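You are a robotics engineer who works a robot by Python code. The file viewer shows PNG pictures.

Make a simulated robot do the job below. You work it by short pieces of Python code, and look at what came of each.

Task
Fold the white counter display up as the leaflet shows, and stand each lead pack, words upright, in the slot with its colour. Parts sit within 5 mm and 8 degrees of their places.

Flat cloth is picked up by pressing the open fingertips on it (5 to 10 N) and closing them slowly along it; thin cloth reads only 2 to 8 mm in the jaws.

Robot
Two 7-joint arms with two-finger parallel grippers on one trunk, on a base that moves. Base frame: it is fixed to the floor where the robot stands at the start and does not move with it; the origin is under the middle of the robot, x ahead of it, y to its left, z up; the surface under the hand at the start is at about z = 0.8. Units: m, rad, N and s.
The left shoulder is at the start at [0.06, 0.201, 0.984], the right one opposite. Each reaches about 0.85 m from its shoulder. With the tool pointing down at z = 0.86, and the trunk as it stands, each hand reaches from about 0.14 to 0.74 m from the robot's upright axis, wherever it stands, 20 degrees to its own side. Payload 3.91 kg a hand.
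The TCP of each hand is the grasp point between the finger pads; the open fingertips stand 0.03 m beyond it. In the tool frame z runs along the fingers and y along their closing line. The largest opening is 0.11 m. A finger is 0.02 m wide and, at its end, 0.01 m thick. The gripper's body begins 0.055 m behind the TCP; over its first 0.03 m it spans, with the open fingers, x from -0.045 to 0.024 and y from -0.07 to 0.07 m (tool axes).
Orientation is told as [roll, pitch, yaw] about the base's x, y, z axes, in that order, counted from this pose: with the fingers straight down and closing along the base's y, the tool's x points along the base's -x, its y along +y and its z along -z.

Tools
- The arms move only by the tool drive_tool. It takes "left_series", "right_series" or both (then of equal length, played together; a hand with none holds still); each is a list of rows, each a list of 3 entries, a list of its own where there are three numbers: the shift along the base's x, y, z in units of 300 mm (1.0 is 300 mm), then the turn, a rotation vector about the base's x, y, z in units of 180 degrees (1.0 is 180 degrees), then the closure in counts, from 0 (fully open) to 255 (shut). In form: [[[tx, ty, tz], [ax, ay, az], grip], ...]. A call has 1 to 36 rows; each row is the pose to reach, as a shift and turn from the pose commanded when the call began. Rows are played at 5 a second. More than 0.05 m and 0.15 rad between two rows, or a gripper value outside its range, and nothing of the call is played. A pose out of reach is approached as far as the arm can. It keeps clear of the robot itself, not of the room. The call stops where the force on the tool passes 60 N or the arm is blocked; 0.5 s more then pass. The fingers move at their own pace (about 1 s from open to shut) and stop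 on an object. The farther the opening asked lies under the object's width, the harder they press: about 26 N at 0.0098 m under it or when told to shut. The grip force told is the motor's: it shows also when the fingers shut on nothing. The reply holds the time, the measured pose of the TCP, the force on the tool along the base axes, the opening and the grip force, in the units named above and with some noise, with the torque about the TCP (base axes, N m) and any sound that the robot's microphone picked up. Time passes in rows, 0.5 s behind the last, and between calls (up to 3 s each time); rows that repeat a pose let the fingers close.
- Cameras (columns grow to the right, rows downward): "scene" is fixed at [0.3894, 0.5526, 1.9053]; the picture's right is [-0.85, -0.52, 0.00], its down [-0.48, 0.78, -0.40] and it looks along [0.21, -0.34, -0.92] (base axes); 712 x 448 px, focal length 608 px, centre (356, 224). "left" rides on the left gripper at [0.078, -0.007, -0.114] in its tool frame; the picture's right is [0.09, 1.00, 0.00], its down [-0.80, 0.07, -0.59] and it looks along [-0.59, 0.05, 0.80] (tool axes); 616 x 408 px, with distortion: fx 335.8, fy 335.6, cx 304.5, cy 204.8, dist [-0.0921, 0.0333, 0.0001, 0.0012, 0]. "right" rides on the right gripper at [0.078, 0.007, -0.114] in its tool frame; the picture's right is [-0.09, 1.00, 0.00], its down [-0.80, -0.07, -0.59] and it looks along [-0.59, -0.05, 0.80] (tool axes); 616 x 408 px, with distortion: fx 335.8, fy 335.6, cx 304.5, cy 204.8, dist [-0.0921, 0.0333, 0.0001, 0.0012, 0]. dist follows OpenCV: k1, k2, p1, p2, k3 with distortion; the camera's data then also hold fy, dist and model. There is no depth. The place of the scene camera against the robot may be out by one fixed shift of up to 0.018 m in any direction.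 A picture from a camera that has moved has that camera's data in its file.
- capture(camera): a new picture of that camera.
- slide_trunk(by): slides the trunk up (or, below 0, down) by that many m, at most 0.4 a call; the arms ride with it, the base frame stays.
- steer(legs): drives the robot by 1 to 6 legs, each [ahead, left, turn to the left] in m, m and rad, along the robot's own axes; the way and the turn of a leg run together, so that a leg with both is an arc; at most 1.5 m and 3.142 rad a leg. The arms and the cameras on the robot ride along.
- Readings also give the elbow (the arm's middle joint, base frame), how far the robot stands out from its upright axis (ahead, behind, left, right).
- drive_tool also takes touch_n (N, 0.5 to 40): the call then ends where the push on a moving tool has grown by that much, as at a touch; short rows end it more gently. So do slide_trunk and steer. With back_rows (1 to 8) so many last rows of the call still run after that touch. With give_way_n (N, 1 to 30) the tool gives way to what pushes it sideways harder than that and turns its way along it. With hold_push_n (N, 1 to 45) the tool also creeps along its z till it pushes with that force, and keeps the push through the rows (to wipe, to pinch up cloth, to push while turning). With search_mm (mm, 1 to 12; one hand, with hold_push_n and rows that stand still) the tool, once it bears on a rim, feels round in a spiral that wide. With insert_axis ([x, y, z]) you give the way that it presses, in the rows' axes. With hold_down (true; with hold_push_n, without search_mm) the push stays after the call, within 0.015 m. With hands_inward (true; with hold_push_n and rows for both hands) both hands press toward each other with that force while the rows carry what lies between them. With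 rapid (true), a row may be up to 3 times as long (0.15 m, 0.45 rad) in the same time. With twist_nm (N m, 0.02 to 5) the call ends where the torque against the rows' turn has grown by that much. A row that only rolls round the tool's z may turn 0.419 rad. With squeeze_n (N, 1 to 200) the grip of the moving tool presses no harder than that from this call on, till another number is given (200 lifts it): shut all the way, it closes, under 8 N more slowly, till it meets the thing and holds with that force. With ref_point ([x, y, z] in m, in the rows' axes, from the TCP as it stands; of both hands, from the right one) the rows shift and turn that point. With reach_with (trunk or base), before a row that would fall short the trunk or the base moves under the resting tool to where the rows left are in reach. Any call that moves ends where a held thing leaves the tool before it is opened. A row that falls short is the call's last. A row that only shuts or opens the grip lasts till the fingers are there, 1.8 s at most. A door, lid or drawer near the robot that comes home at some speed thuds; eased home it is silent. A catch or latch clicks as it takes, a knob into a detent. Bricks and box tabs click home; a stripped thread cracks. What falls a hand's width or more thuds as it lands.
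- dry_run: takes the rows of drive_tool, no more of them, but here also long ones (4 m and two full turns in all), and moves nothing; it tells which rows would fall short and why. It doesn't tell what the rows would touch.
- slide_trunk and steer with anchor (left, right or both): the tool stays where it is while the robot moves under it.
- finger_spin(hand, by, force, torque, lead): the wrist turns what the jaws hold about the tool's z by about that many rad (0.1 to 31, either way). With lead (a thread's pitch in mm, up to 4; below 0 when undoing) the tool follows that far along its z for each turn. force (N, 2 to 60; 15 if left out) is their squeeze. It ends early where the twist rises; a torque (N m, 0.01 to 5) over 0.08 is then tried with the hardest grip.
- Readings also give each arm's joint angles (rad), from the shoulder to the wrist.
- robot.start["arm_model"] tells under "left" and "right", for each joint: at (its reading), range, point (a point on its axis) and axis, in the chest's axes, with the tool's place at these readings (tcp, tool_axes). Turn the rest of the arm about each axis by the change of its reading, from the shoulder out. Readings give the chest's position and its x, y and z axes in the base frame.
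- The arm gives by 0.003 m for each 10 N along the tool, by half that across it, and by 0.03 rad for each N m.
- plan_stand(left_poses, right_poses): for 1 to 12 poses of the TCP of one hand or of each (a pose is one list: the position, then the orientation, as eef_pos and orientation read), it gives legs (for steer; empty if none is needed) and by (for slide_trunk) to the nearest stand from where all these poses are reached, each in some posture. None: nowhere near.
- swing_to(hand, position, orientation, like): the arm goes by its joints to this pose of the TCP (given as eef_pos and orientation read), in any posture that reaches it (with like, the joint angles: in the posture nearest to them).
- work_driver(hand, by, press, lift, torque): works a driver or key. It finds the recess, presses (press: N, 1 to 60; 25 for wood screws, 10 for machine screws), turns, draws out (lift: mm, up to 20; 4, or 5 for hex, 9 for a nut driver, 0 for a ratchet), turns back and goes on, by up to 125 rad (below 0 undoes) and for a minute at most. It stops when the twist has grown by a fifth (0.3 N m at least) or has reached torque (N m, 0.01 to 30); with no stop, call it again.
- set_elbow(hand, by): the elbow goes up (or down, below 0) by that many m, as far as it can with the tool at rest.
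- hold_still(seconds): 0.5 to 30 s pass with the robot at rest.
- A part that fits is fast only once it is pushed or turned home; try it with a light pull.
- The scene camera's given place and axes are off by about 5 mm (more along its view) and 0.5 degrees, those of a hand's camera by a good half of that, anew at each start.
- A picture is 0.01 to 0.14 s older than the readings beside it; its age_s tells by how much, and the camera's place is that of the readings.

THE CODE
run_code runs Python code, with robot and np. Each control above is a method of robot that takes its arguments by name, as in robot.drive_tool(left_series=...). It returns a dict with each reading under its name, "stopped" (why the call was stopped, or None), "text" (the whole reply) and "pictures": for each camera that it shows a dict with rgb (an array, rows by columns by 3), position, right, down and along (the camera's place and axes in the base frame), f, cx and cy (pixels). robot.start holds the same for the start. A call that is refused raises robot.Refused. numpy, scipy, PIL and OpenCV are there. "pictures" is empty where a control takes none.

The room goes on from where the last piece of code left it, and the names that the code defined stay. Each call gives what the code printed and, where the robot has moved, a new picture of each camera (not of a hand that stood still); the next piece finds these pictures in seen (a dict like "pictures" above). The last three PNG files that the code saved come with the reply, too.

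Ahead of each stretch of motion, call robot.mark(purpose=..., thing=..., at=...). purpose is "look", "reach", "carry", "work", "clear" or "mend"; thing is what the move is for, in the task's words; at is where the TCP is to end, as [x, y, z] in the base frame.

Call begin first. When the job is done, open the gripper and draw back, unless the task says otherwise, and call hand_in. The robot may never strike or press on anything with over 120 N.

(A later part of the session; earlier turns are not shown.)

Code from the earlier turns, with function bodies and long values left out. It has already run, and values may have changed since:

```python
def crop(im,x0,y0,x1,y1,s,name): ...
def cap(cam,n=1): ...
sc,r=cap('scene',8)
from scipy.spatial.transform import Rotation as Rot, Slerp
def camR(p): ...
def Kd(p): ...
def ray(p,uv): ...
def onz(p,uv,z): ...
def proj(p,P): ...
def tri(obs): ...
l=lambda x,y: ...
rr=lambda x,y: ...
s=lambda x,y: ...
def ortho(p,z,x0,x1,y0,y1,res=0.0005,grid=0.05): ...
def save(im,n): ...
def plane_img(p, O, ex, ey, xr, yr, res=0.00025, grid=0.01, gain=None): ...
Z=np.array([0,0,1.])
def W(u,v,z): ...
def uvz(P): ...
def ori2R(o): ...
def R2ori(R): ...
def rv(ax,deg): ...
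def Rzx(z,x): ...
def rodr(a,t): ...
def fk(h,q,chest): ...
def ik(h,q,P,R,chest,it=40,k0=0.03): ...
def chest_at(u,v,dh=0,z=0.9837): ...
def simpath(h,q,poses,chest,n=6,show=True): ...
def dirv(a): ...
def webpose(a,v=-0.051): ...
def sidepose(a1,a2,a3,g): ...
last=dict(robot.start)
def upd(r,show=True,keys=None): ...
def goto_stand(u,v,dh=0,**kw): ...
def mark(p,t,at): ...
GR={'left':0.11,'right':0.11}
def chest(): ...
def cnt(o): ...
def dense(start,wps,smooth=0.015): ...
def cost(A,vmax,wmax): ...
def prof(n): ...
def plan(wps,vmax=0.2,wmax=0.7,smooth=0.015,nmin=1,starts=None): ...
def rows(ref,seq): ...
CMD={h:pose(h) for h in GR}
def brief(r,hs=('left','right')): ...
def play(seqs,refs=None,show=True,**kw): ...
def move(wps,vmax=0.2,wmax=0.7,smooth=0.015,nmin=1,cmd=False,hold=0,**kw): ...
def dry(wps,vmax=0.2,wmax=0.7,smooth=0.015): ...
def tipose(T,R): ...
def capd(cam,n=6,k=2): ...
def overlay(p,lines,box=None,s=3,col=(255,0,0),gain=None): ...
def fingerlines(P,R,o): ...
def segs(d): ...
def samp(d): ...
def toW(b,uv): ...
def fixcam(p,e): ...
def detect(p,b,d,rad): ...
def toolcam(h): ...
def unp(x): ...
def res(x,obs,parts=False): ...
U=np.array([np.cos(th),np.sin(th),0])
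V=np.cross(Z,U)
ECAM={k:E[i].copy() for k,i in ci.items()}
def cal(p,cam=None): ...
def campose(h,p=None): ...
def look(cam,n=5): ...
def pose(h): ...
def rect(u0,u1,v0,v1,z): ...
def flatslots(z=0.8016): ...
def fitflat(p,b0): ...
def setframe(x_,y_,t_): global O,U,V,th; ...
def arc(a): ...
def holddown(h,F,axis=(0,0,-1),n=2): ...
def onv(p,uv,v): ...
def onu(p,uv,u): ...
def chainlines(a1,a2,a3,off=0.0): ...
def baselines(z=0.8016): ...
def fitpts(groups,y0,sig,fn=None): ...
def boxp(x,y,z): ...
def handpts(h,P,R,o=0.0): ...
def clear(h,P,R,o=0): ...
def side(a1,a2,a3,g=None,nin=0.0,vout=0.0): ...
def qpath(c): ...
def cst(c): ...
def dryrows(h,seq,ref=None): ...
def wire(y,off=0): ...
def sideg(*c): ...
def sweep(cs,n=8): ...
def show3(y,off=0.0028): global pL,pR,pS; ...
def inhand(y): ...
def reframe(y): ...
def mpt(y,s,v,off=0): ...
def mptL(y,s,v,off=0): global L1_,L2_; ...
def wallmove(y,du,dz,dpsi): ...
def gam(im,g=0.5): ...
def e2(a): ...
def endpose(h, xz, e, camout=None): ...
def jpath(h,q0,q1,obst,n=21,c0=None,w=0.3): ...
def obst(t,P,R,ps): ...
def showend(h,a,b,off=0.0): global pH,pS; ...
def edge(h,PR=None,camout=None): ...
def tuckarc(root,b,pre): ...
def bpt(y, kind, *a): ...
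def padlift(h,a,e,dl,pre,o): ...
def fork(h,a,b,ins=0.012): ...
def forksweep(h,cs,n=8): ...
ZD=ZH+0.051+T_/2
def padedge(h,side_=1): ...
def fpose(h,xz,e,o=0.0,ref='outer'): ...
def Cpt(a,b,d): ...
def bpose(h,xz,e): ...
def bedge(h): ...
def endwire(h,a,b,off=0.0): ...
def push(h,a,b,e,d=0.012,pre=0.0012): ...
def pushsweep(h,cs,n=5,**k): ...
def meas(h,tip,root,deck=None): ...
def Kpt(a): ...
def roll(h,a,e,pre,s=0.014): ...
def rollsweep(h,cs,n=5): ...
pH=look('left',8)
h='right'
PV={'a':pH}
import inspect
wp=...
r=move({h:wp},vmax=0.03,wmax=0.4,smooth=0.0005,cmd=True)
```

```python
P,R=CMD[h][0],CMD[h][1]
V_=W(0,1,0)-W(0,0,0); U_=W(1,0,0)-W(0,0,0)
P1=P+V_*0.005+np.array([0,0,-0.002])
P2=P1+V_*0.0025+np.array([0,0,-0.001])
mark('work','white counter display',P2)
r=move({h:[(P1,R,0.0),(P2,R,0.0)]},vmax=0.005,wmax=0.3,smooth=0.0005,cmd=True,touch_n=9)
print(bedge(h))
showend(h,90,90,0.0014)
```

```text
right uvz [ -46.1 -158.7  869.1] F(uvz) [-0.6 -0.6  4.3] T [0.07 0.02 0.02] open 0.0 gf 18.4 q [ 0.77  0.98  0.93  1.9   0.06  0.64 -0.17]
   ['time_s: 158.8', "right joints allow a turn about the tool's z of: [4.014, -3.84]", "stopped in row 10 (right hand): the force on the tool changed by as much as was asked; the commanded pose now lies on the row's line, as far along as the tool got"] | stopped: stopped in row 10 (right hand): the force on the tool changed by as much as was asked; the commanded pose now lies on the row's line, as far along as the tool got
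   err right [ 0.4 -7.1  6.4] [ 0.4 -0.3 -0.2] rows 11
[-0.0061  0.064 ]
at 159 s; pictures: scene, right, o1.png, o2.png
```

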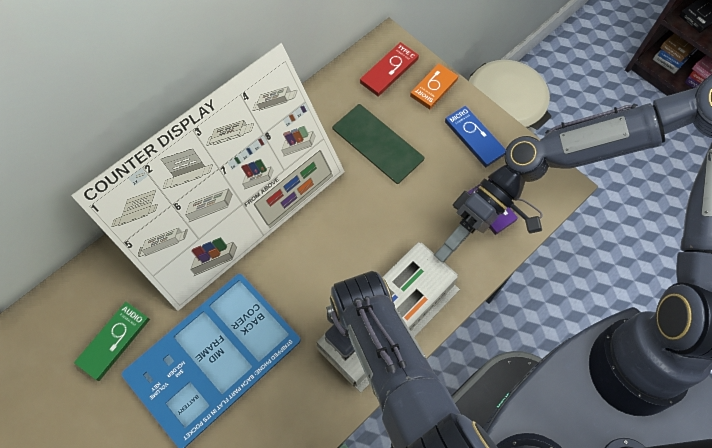

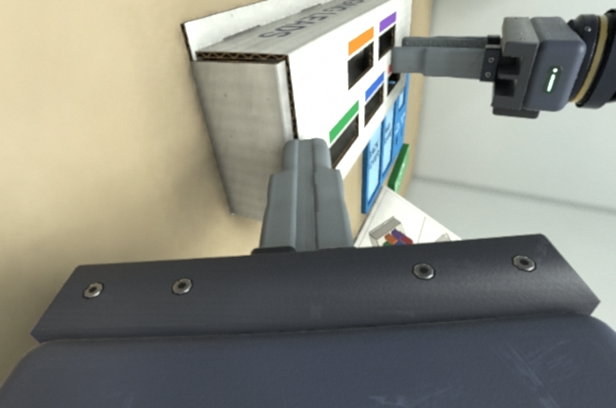

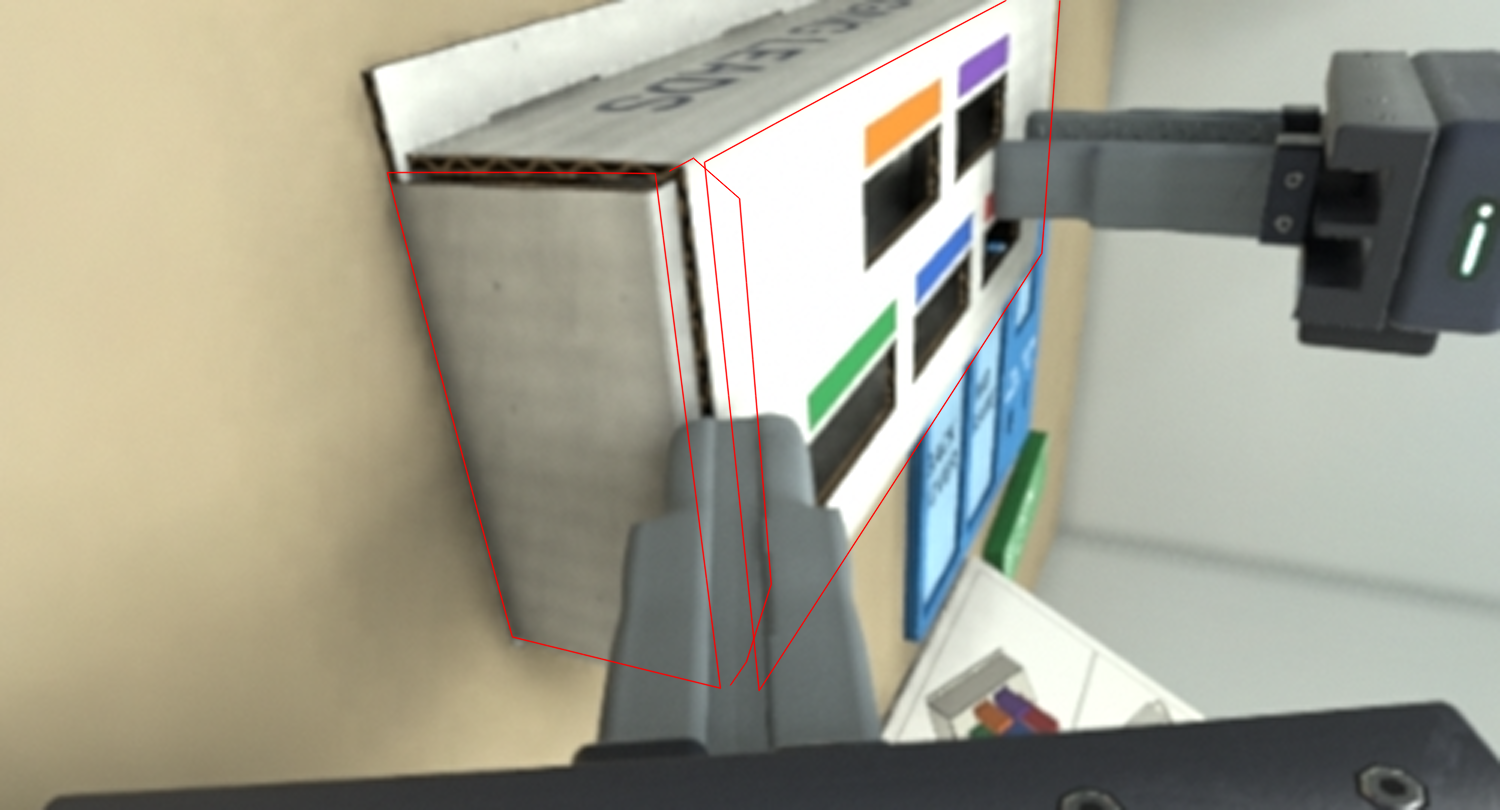

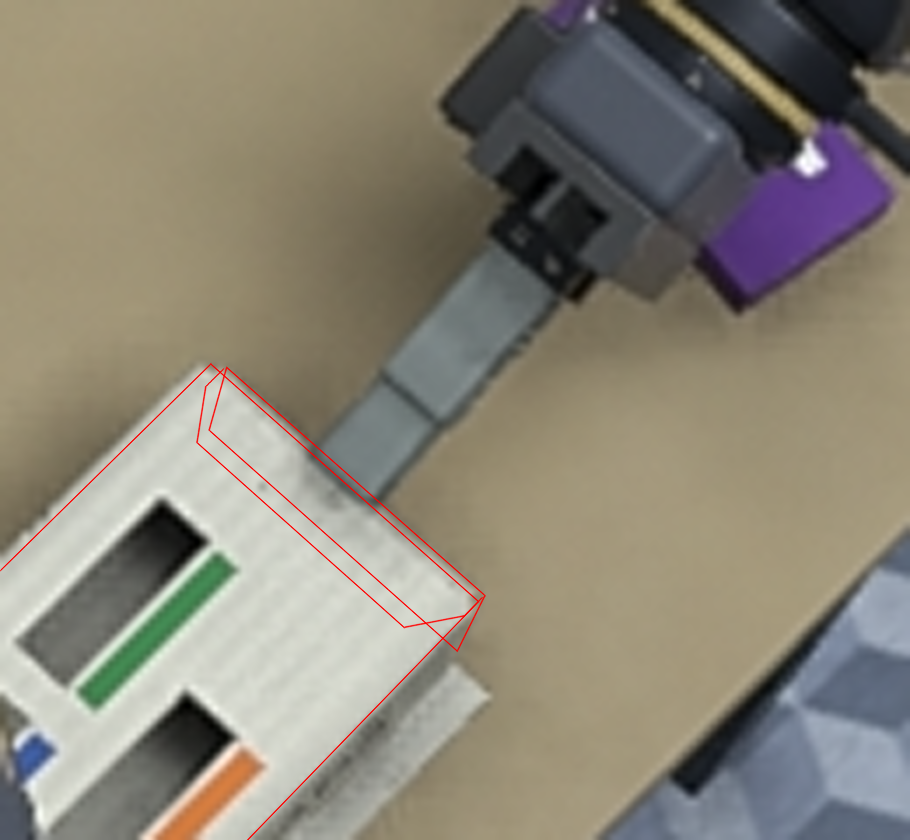

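```python
am=robot.start['arm_model']
for hh in ['left','right']:
    a=am[hh]
    print(hh, a.keys() if isinstance(a,dict) else type(a))
print(am['right'])
pS=look('scene',8)
p0=cal(sc)
im=ortho(p0,0.814,0.33,0.87,-0.33,0.08,res=0.0004,grid=0.05)
save(im,'a.png')
im=ortho(pS,0.814,0.72,1.0,0.40,0.70,res=0.0003,grid=0.05)
save(im,'b.png')
print(uvz(onz(pS,(489,302),0.0)))
print(chest())
print(chest_at(-0.47,-0.1))
```

```text
left dict_keys(['at', 'range', 'point', 'axis', 'slides', 'tcp', 'tool_axes'])
right dict_keys(['at', 'range', 'point', 'axis', 'slides', 'tcp', 'tool_axes'])
{'at': array([-0.5163,  0.2074,  0.121 ,  1.5729, -0.304 ,  1.5773,  0.6683]), 'range': array([[-2.2515,  2.2515],
       [-1.4661,  2.0595],
       [-2.5656,  2.5656],
       [ 0.0349,  2.6529],
       [-2.8623,  2.8623],
       [-2.0071,  2.0071],
       [-3.002 ,  3.002 ]]), 'point': array([[ 0.059 , -0.1465, -0.1509],
       [ 0.0588, -0.2017,  0.0002],
       [ 0.0769, -0.2261,  0.097 ],
       [ 0.1189, -0.283 ,  0.3228],
       [ 0.1973, -0.2211,  0.3235],
       [ 0.3638, -0.0897,  0.3251],
       [ 0.3639, -0.0896,  0.2551]]), 'axis': array([[ 0.0011,  0.3432, -0.9393],
       [-0.494 ,  0.8168,  0.2979],
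       [ 0.1779, -0.2404,  0.9542],
       [-0.5931,  0.7476,  0.2989],
       [ 0.7849,  0.6196,  0.0076],
       [-0.6197,  0.7849, -0.0004],
       [ 0.0012,  0.0004, -1.    ]]), 'slides': [False, False, False, False, False, False, False], 'tcp': array([ 0.3641, -0.0896,  0.1201]), 'tool_axes': array([[-1.    ,  0.    , -0.0012],
       [ 0.    ,  1.    ,  0.0004],
       [ 0.0012,  0.0004, -1.    ]])}
[-0.1287 -0.4423  0.    ]
(array([0.0576, 0.2821, 0.9833]), array([[ 0.9611,  0.2763, -0.0003],
       [-0.2763,  0.9611, -0.0007],
       [ 0.0001,  0.0008,  1.    ]]))
(array([0.0587, 0.2754, 0.9837]), array([[ 0.9725,  0.2331,  0.    ],
       [-0.2331,  0.9725,  0.    ],
       [ 0.    ,  0.    ,  1.    ]]))
at 159 s; pictures: a.png, b.png
```

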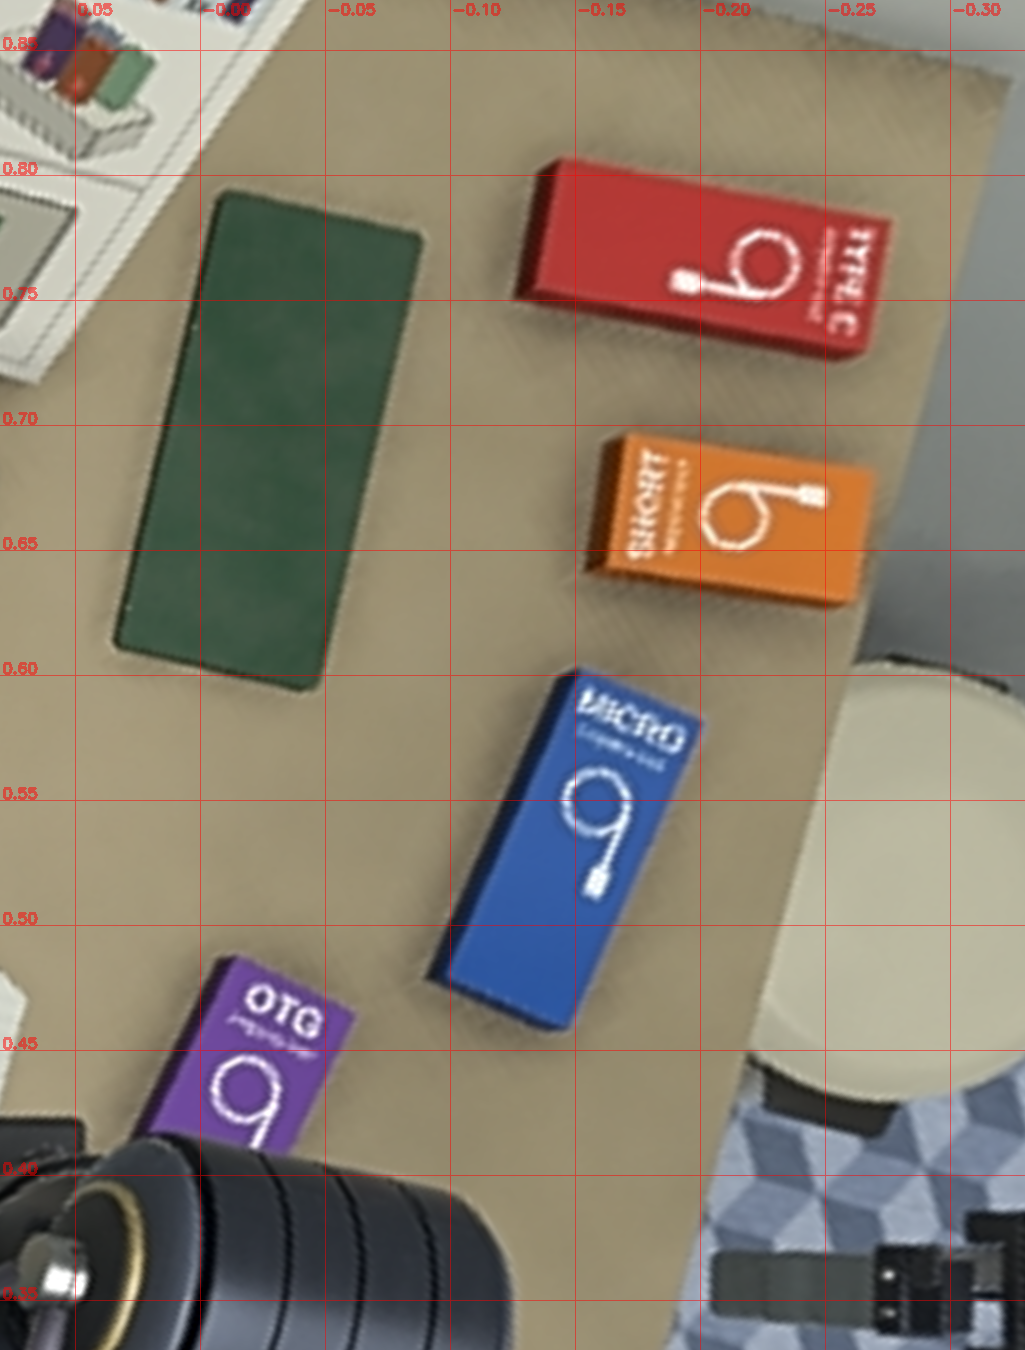

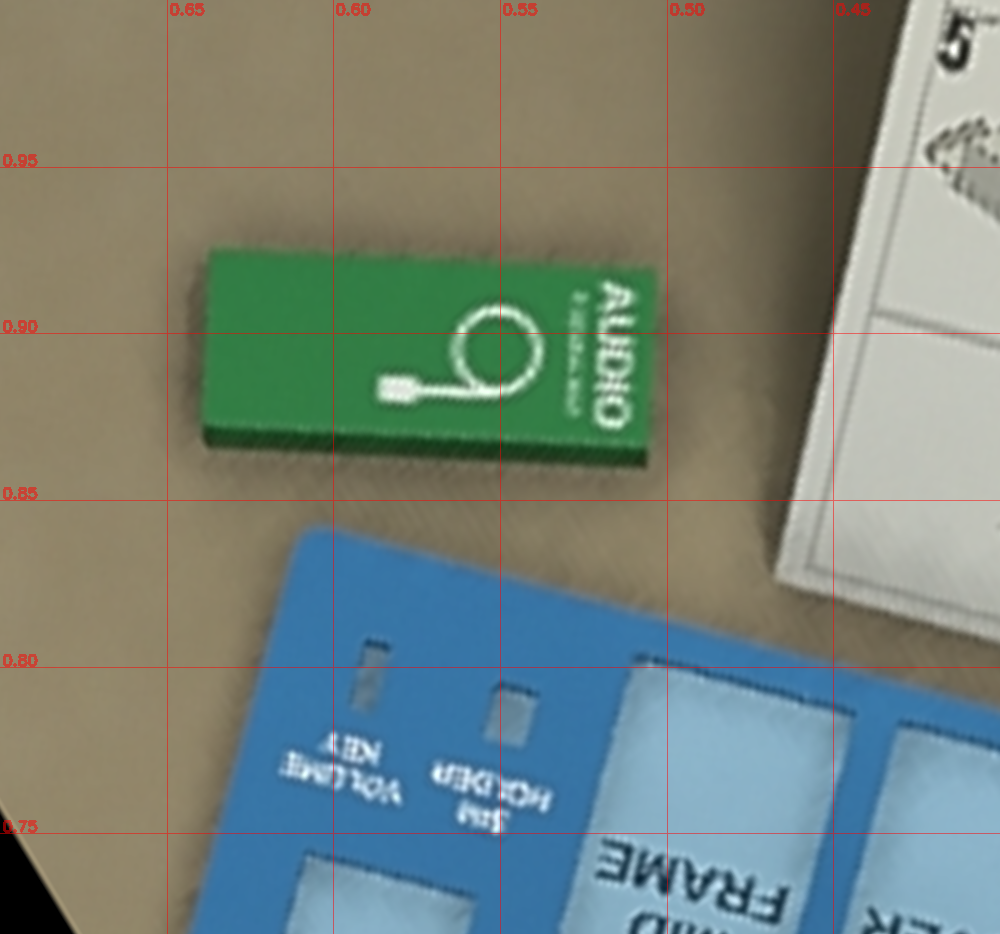

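```python
print(ECAM)
a=plane_img(p0,W(0,0,0.8),-V,U,(-0.6,0.7),(-0.4,0.55),res=0.001,grid=0.02);save(a,'a.png')
a=plane_img(pS,W(0,0,0.0),-V,U,(-0.5,1.2),(-1.0,0.2),res=0.0015,grid=0.02);save(a,'b.png')
a=plane_img(p0,W(0,0,0.0),-V,U,(-0.5,1.2),(-1.0,0.2),res=0.0015,grid=0.02);save(a,'c.png')
print(uvz([0,0,0]))
print([l for l in robot.start['text'].split('\n') if 'stands' in l])
```

```text
{'left': array([-0.0002, -0.0017, -0.0015,  0.0003, -0.0007, -0.0001]), 'right': array([-0.0023,  0.    ,  0.0057,  0.0016,  0.0023,  0.0079]), 'scene': array([-0.007 , -0.0021,  0.0118, -0.0034,  0.004 ,  0.0046])}
[-0.4629 -0.3815  0.    ]
['stands out: [0.419, 0.287, 0.386, 0.358]']
at 159 s; pictures: a.png, b.png, c.png
```

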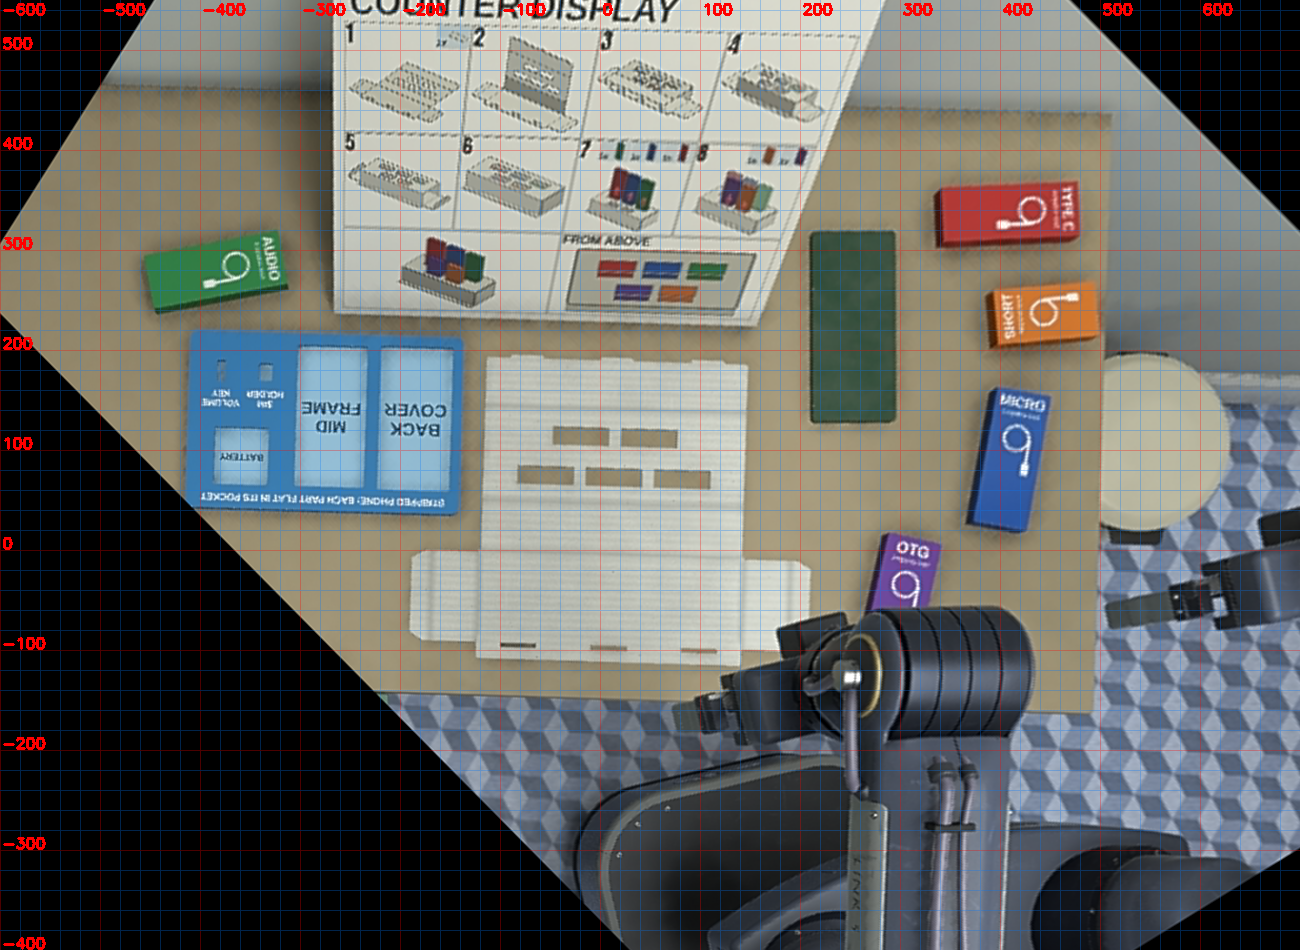

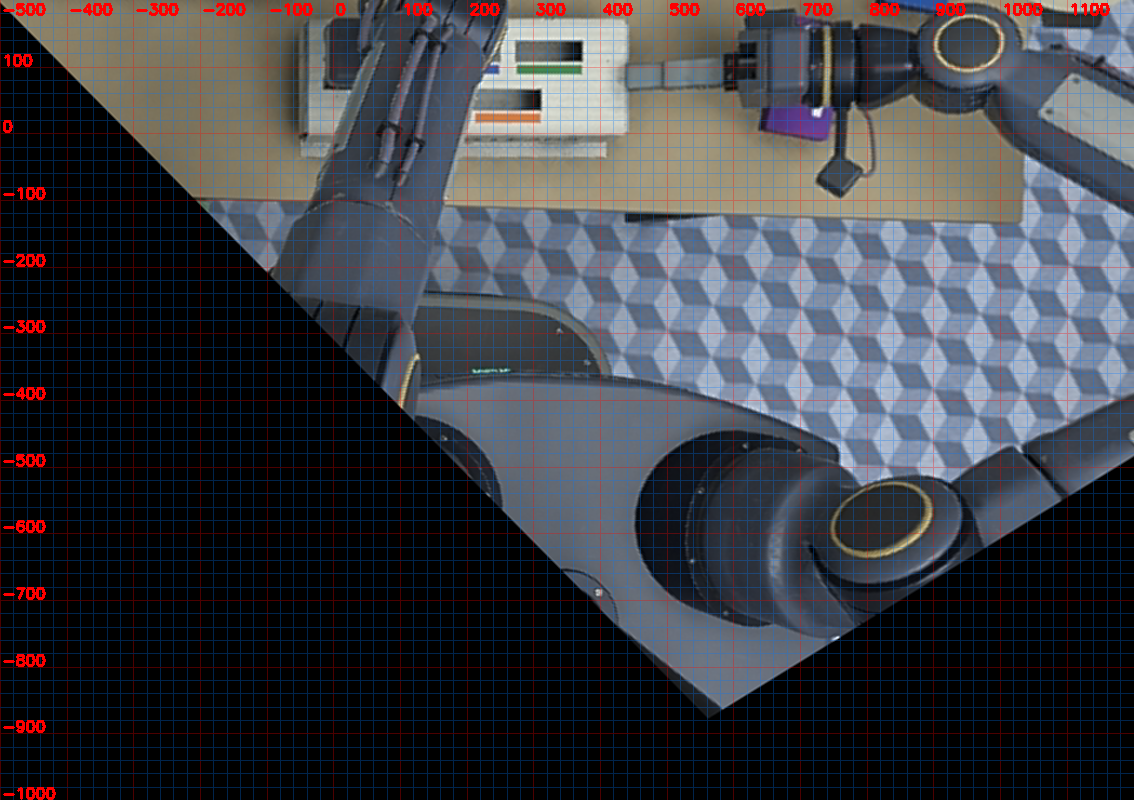

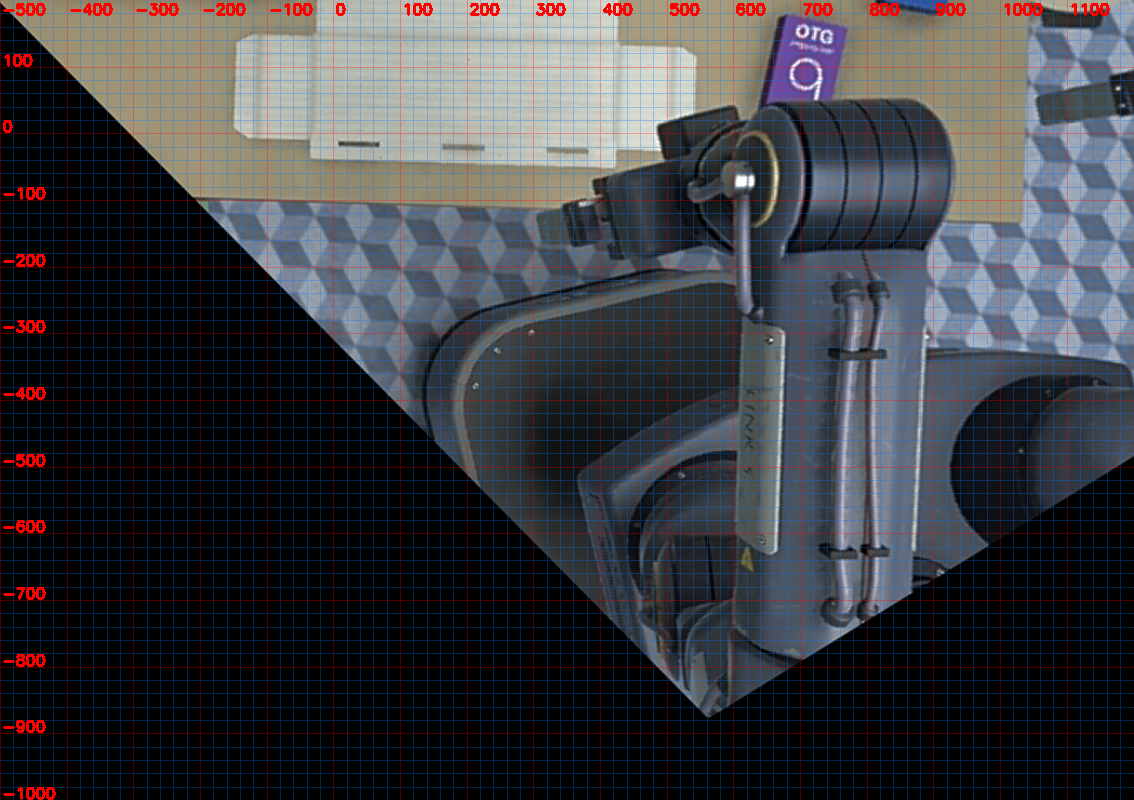

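```python
def un(v): v=np.array(v,float);return v/np.linalg.norm(v)
PW,PT=0.052,0.0143
PK={'red':dict(c=np.array([0.7682,-0.2057]),a=un([-0.0244,-0.1318,0]),L=0.133,slot=(-0.025,0.068)),
'orange':dict(c=np.array([0.6638,-0.2166]),a=un([0.014,0.1,0]),L=0.100,slot=(-0.065,-0.034)),
'blue':dict(c=np.array([0.5313,-0.1501]),a=un([0.1226,-0.0534,0]),L=0.133,slot=(-0.025,0.0)),
'purple':dict(c=np.array([0.431,-0.0163]),a=un([0.893,-0.45,0]),L=0.100,slot=(-0.065,0.034)),
'green':dict(c=np.array([0.8959,0.5712]),a=un([-0.0063,-0.1338,0]),L=0.133,slot=(-0.025,-0.068))}
def lying(k):
    p=PK[k];a=p['a'];return np.r_[p['c'],0.8+PT/2],np.c_[np.cross(a,Z),a,Z]   # pack axes: right, up(word end), face
def standing(k,dz=0,du=0,dv=0):
    p=PK[k];return W(p['slot'][0]+du,p['slot'][1]+dv,0.8026+p['L']/2+dz),np.c_[-V,Z,-U]
def grip(k,d,beta,var=1,gap=0.0015):
    # tool pose in pack frame; d: word end -> tip centre ; var=1 camera toward the pack's foot
    b=np.radians(beta);z=np.array([0,-np.sin(b),-np.cos(b)]);x=var*np.array([0,-np.cos(b),np.sin(b)])
    tip=np.array([0,PK[k]['L']/2-d,-PT/2+gap+0.01*abs(np.sin(b))])
    return tip-0.03*z,np.c_[x,np.cross(z,x),z]
def comp(A,B): return A[0]+A[1]@B[0],A[1]@B[1]
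def inv(A): return -A[1].T@A[0],A[1].T
for k in PK:
    c,R=lying(k);print(k,np.round(uvz(c),3),np.round(np.degrees(np.arctan2(R[:,1]@V,R[:,1]@U)),1))
def chain(h,q,k,d,beta,var,ch,ch2=None,show=True):
    g=grip(k,d,beta,var);G=comp(lying(k),g);S=comp(standing(k),g)
    q=simpath(h,q,[('pre',G[0]+0.06*Z,G[1]),('grasp',*G),('lift',G[0]+0.12*Z,G[1])],ch,show=show)
    q=simpath(h,q,[('over',S[0]+0.07*Z,S[1]),('in',*S),('out',S[0]-0.04*S[1][:,2],S[1])],ch2 or ch,n=14,show=show)
    return q
qR=np.array(last['right_joint angles']);qL=np.array(last['left_joint angles'])
for beta in (10,15,20):
  for var in (1,):
    print('beta',beta,var);chain('right',qR,'blue',0.045,beta,var,chest())
print('stand -0.45,-0.2,10');chain('right',qR,'blue',0.045,25,1,chest_at(-0.45,-0.2,10))
```

```text
red [ 0.332 -0.402  0.807] -87.0
orange [ 0.233 -0.437  0.807] 95.5
blue [ 0.089 -0.404  0.807] -10.1
purple [-0.04  -0.297  0.807] -13.3
green [0.275 0.383 0.807] -79.2
beta 10 1
pre [ 0.19  0.96  0.28  0.83 -0.55  1.57  0.21] err 0.000 elb [-0.16 -0.43  1.15] wr [ 0.15 -0.41  1.09]
grasp [ 0.21  1.02  0.22  0.89 -0.53  1.43  0.21] err 0.000 elb [-0.15 -0.43  1.13] wr [ 0.15 -0.41  1.03]
lift [ 0.11  0.91  0.18  0.71 -0.46  1.7   0.16] err 0.000 elb [-0.16 -0.41  1.17] wr [ 0.15 -0.41  1.15]
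over [-1.12  0.88 -0.05  2.03 -1.98  1.26  2.59] err 0.000 elb [-0.3  -0.16  1.27] wr [-0.25  0.    1.  ]
in [-0.99  1.09  0.06  2.02 -2.1   1.42  2.72] err 0.000 elb [-0.25 -0.13  1.22] wr [-0.25  0.    0.93]
out [-1.02  1.07  0.15  2.08 -2.02  1.52  2.73] err 0.000 elb [-0.26 -0.12  1.22] wr [-0.29  0.    0.94]
beta 15 1
pre [ 0.17  1.04  0.27  0.67 -0.54  1.72  0.17] err 0.000 elb [-0.14 -0.42  1.13] wr [ 0.17 -0.42  1.09]
grasp [ 0.19  1.1   0.19  0.74 -0.5   1.58  0.16] err 0.000 elb [-0.13 -0.42  1.11] wr [ 0.17 -0.42  1.03]
lift [ 0.08  1.01  0.13  0.53 -0.43  1.86  0.11] err 0.000 elb [-0.14 -0.39  1.14] wr [ 0.17 -0.42  1.15]
over [-1.19  0.83 -0.13  2.02 -1.89  1.11  2.52] err 0.000 elb [-0.32 -0.16  1.28] wr [-0.25  0.    1.02]
in [-1.02  1.03  0.03  2.02 -2.03  1.29  2.68] err 0.000 elb [-0.26 -0.13  1.23] wr [-0.25  0.    0.95]
out [-1.01  1.    0.16  2.09 -1.97  1.41  2.66] err 0.000 elb [-0.27 -0.14  1.24] wr [-0.29  0.    0.96]
beta 20 1
pre [ 0.15  1.15  0.25  0.47 -0.54  1.88  0.12] err 0.000 elb [-0.12 -0.4   1.1 ] wr [ 0.19 -0.42  1.09]
grasp [ 0.17  1.19  0.17  0.55 -0.47  1.73  0.12] err 0.000 elb [-0.12 -0.4   1.08] wr [ 0.19 -0.42  1.03]
lift [ 0.06  1.16  0.04  0.25 -0.38  1.98  0.03] err 0.033 elb [-0.12 -0.38  1.1 ] wr [ 0.19 -0.42  1.15]
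over [-1.32  0.81 -0.3   2.   -1.75  0.92  2.44] err 0.000 elb [-0.36 -0.16  1.28] wr [-0.24  0.    1.04]
in [-1.12  0.97 -0.09  2.01 -1.94  1.1   2.64] err 0.000 elb [-0.29 -0.13  1.25] wr [-0.24  0.    0.97]
out [-1.06  0.92  0.1   2.08 -1.89  1.25  2.6 ] err 0.000 elb [-0.29 -0.15  1.26] wr [-0.28  0.    0.98]
stand -0.45,-0.2,10
pre [ 0.3   0.88  0.3   0.98 -0.43  1.71  0.38] err 0.000 elb [-0.09 -0.49  1.16] wr [ 0.21 -0.42  1.08]
grasp [ 0.3   0.95  0.21  1.02 -0.4   1.58  0.36] err 0.000 elb [-0.07 -0.49  1.14] wr [ 0.21 -0.42  1.02]
lift [ 0.2   0.82  0.16  0.89 -0.33  1.84  0.33] err 0.000 elb [-0.1  -0.47  1.18] wr [ 0.21 -0.42  1.14]
over [-1.14  0.87 -0.05  1.76 -1.5   1.16  2.22] err 0.000 elb [-0.28 -0.23  1.27] wr [-0.24  0.    1.06]
in [-1.19  1.03 -0.16  1.79 -1.54  1.07  2.42] err 0.000 elb [-0.29 -0.18  1.24] wr [-0.24  0.    0.99]
out [-1.31  0.99 -0.18  1.82 -1.43  1.08  2.4 ] err 0.000 elb [-0.32 -0.19  1.25] wr [-0.27  0.    1.01]
at 159 s; pictures: none, as the robot has not moved
```

```python
gB=grip('blue',0.045,16)
G=comp(lying('blue'),gB);S=comp(standing('blue'),gB)
PR,RR=pose('right');PL,RL=pose('left')
zt=un(-Z*np.cos(np.radians(25))-V*np.sin(np.radians(25)));Rw=Rzx(zt,V)
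Pw=W(-0.03,0.155,0.935)
print(np.round(Rw,2))
print('cam',uvz(Pw+Rw@np.array([0.078,-0.007,-0.114])))
qLw=simpath('left',qL,[('up',PL+0.04*Z,RL),('watch',Pw,Rw)],chest())
pre=(G[0]+0.05*Z,G[1])
sR=[(PR-0.02*V+0.02*Z,RR,0.0),(pre[0],pre[1],0.08),(G[0],G[1],0.08),(G[0]+0.06*Z,G[1],0.052)]
mid=Slerp([0,1],Rot.from_matrix([G[1],S[1]]))(0.5).as_matrix()
sR+=[((G[0]+S[0])/2+0.11*Z,mid,0.052),(S[0]+0.08*Z,S[1],0.052),(S[0],S[1],0.052),(S[0]-0.025*S[1][:,2],S[1],0.058),(S[0]-0.025*S[1][:,2]+0.08*Z,S[1],0.058)]
sL=[(PL+0.04*Z,RL,0.033)]+[(Pw,Rw,0.08)]*(len(sR)-1)
r=robot.dry_run(left_series=rows(pose('left'),sL),right_series=rows(pose('right'),sR));print(r['text'])
```

```text
[[ 0.21  0.97 -0.1 ]
 [ 0.88 -0.23 -0.41]
 [-0.42  0.   -0.91]]
cam [-0.037   0.2739  1.0054]
up [-0.25  0.35 -0.1   1.87 -0.37  1.01  0.42] err 0.000 elb [-0.29  0.18  1.29] wr [-0.05  0.07  1.13]
watch [ 0.52  0.32  0.32  1.73 -0.01  1.1  -1.73] err 0.000 elb [-0.31  0.26  1.27] wr [-0.03  0.24  1.12]
every row is in reach
at 159 s; pictures: scene
```

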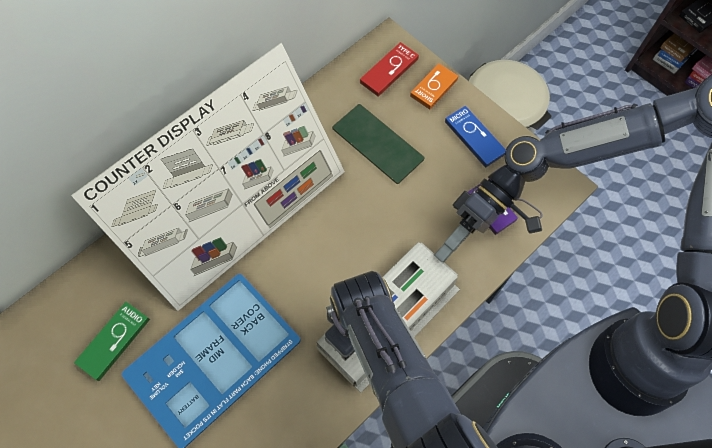

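```python
T1=PR-0.022*V+0.016*Z
mark('clear','white counter display',T1)
r=move({'right':[(T1,RR,0.0)]},vmax=0.08)
showend('right',90,90,0.0014)
```

```text
right uvz [ -46.1 -179.9  880. ] F(uvz) [ 0.6 -0.4 -0.2] T [-0.02 -0.    0.  ] open 0.0 gf 18.1 q [ 0.82  0.93  0.95  1.89  0.07  0.7  -0.18]
   ['time_s: 160.6', "right joints allow a turn about the tool's z of: [3.84, -3.84]"] | stopped: None
   err right [-0.   0.8 -5.1] [-0.4  0.1  0.1] rows 4
at 161 s; pictures: scene, right, o1.png, o2.png
```

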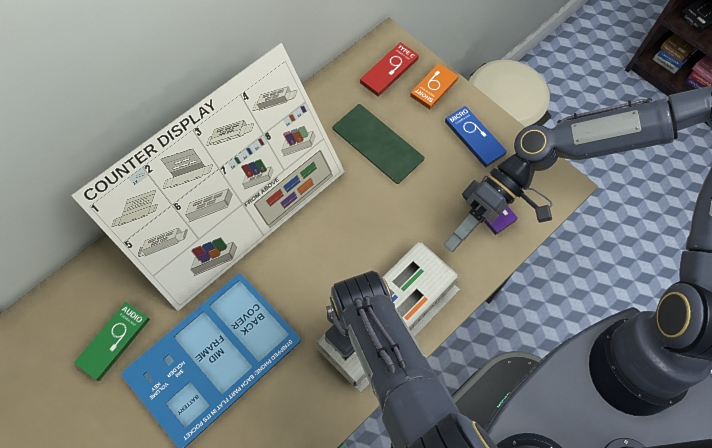

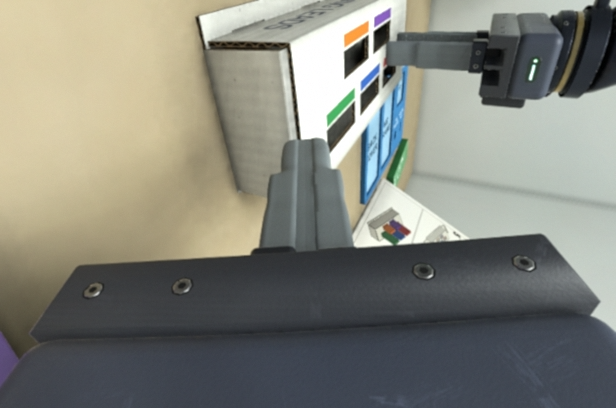

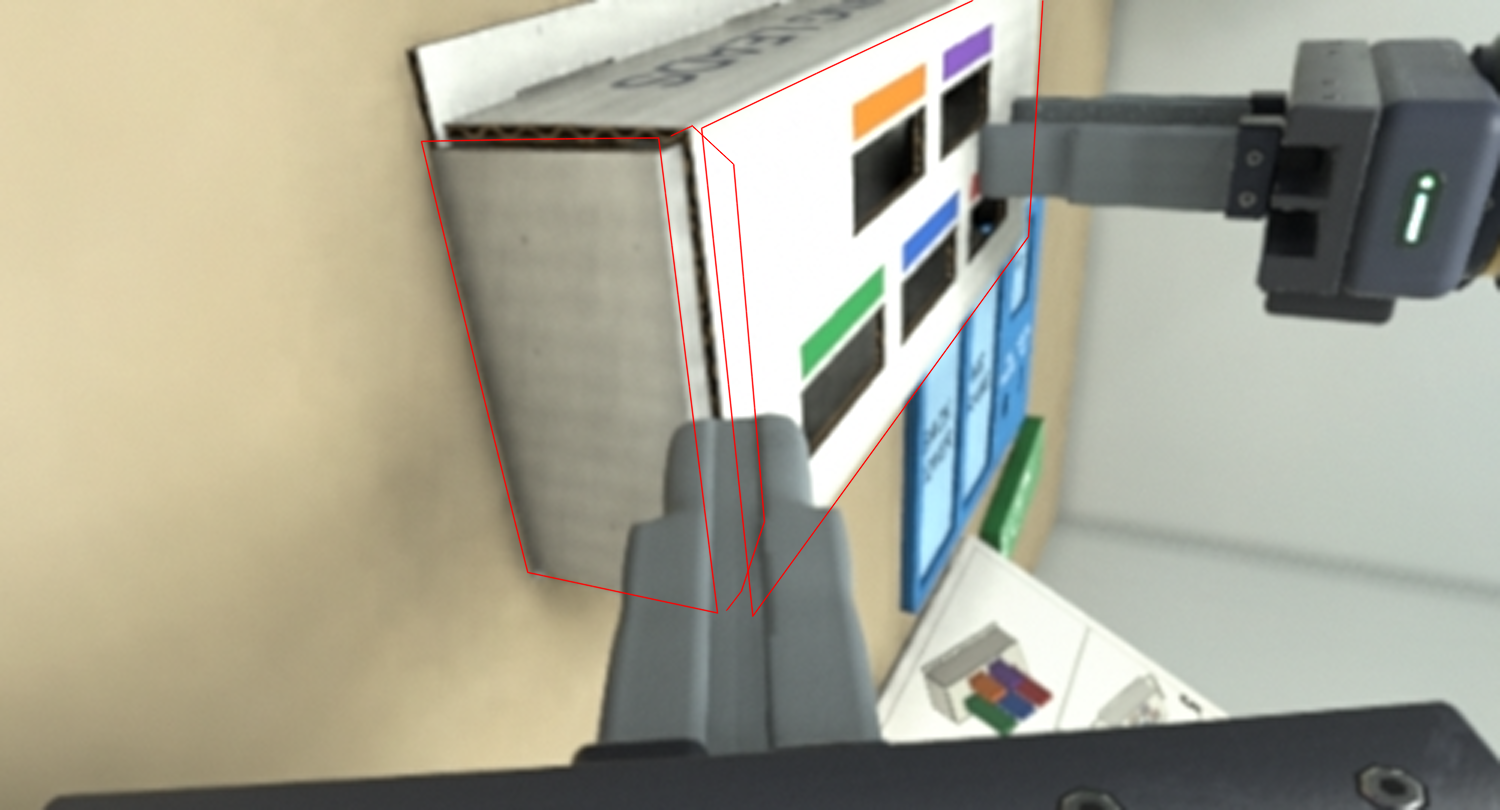

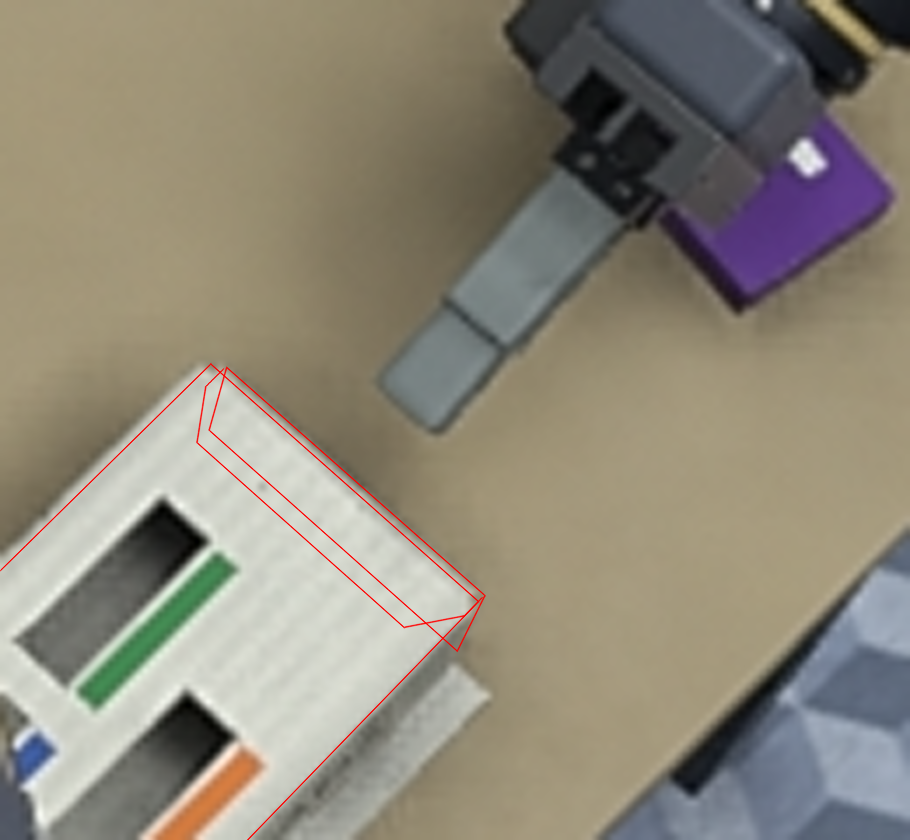

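```python
pEndR=pH
PR,RR=pose('right');PL,RL=pose('left')
CMD['right']=(PR,RR);CMD['left']=(PL-0.0155*Z,RL)
GR['left']=0.033
mark('reach','blue lead pack',pre[0])
r=move({'left':[(PL+0.035*Z,RL,0.033),(Pw,Rw,0.085)],'right':[(pre[0],pre[1],0.078)]},smooth=0.012,cmd=True)
pS=look('scene');pL=look('left');pR=look('right')
def packwire(T,L,w=None,t=None):
    c,R=T;w=w or PW;t=t or PT
    f=lambda i,j,k:c+R@np.array([i*w/2,j*L/2,k*t/2])
    o=[[f(-1,-1,k),f(1,-1,k),f(1,1,k),f(-1,1,k),f(-1,-1,k)] for k in (-1,1)]
    return o+[[f(i,j,-1),f(i,j,1)] for i in (-1,1) for j in (-1,1)]
def slotw(): return [rect(p['slot'][0]-.00915,p['slot'][0]+.00915,p['slot'][1]-.028,p['slot'][1]+.028,ZD) for p in PK.values()]
save(overlay(pR,packwire(lying('blue'),0.133)+packwire(lying('orange'),0.1)+packwire(lying('red'),0.133),s=2),'a.png')
save(overlay(pL,slotw()+[rect(-0.094,0.001,-.133,.133,ZD)],box=(150,0,470,260),s=4),'b.png')
```

```text
left uvz [-30.1 155.8 937.4] F(uvz) [-1.  -0.1  0. ] T [-0.    0.02 -0.01] open 0.0836 gf 0.1 q [ 0.38  0.3   0.16  1.74  0.04  1.11 -1.78]
right uvz [ 119.  -408.5  884.1] F(uvz) [ 0.3 -0.   0.1] T [-0.01  0.04  0.  ] open 0.0767 gf 0.1 q [ 0.18  1.06  0.29  0.66 -0.56  1.73  0.17]
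   ['time_s: 164.8', "left joints allow a turn about the tool's z of: [2.269, -5.061]", "right joints allow a turn about the tool's z of: [2.967, -3.316]"] | stopped: None
   err left [-0.1  0.8  2.4] [0.2 0.3 0.2] rows 15
   err right [1.  0.3 1. ] [0.2 0.3 0. ] rows 15
at 165 s; pictures: scene, right, left, a.png, b.png
```

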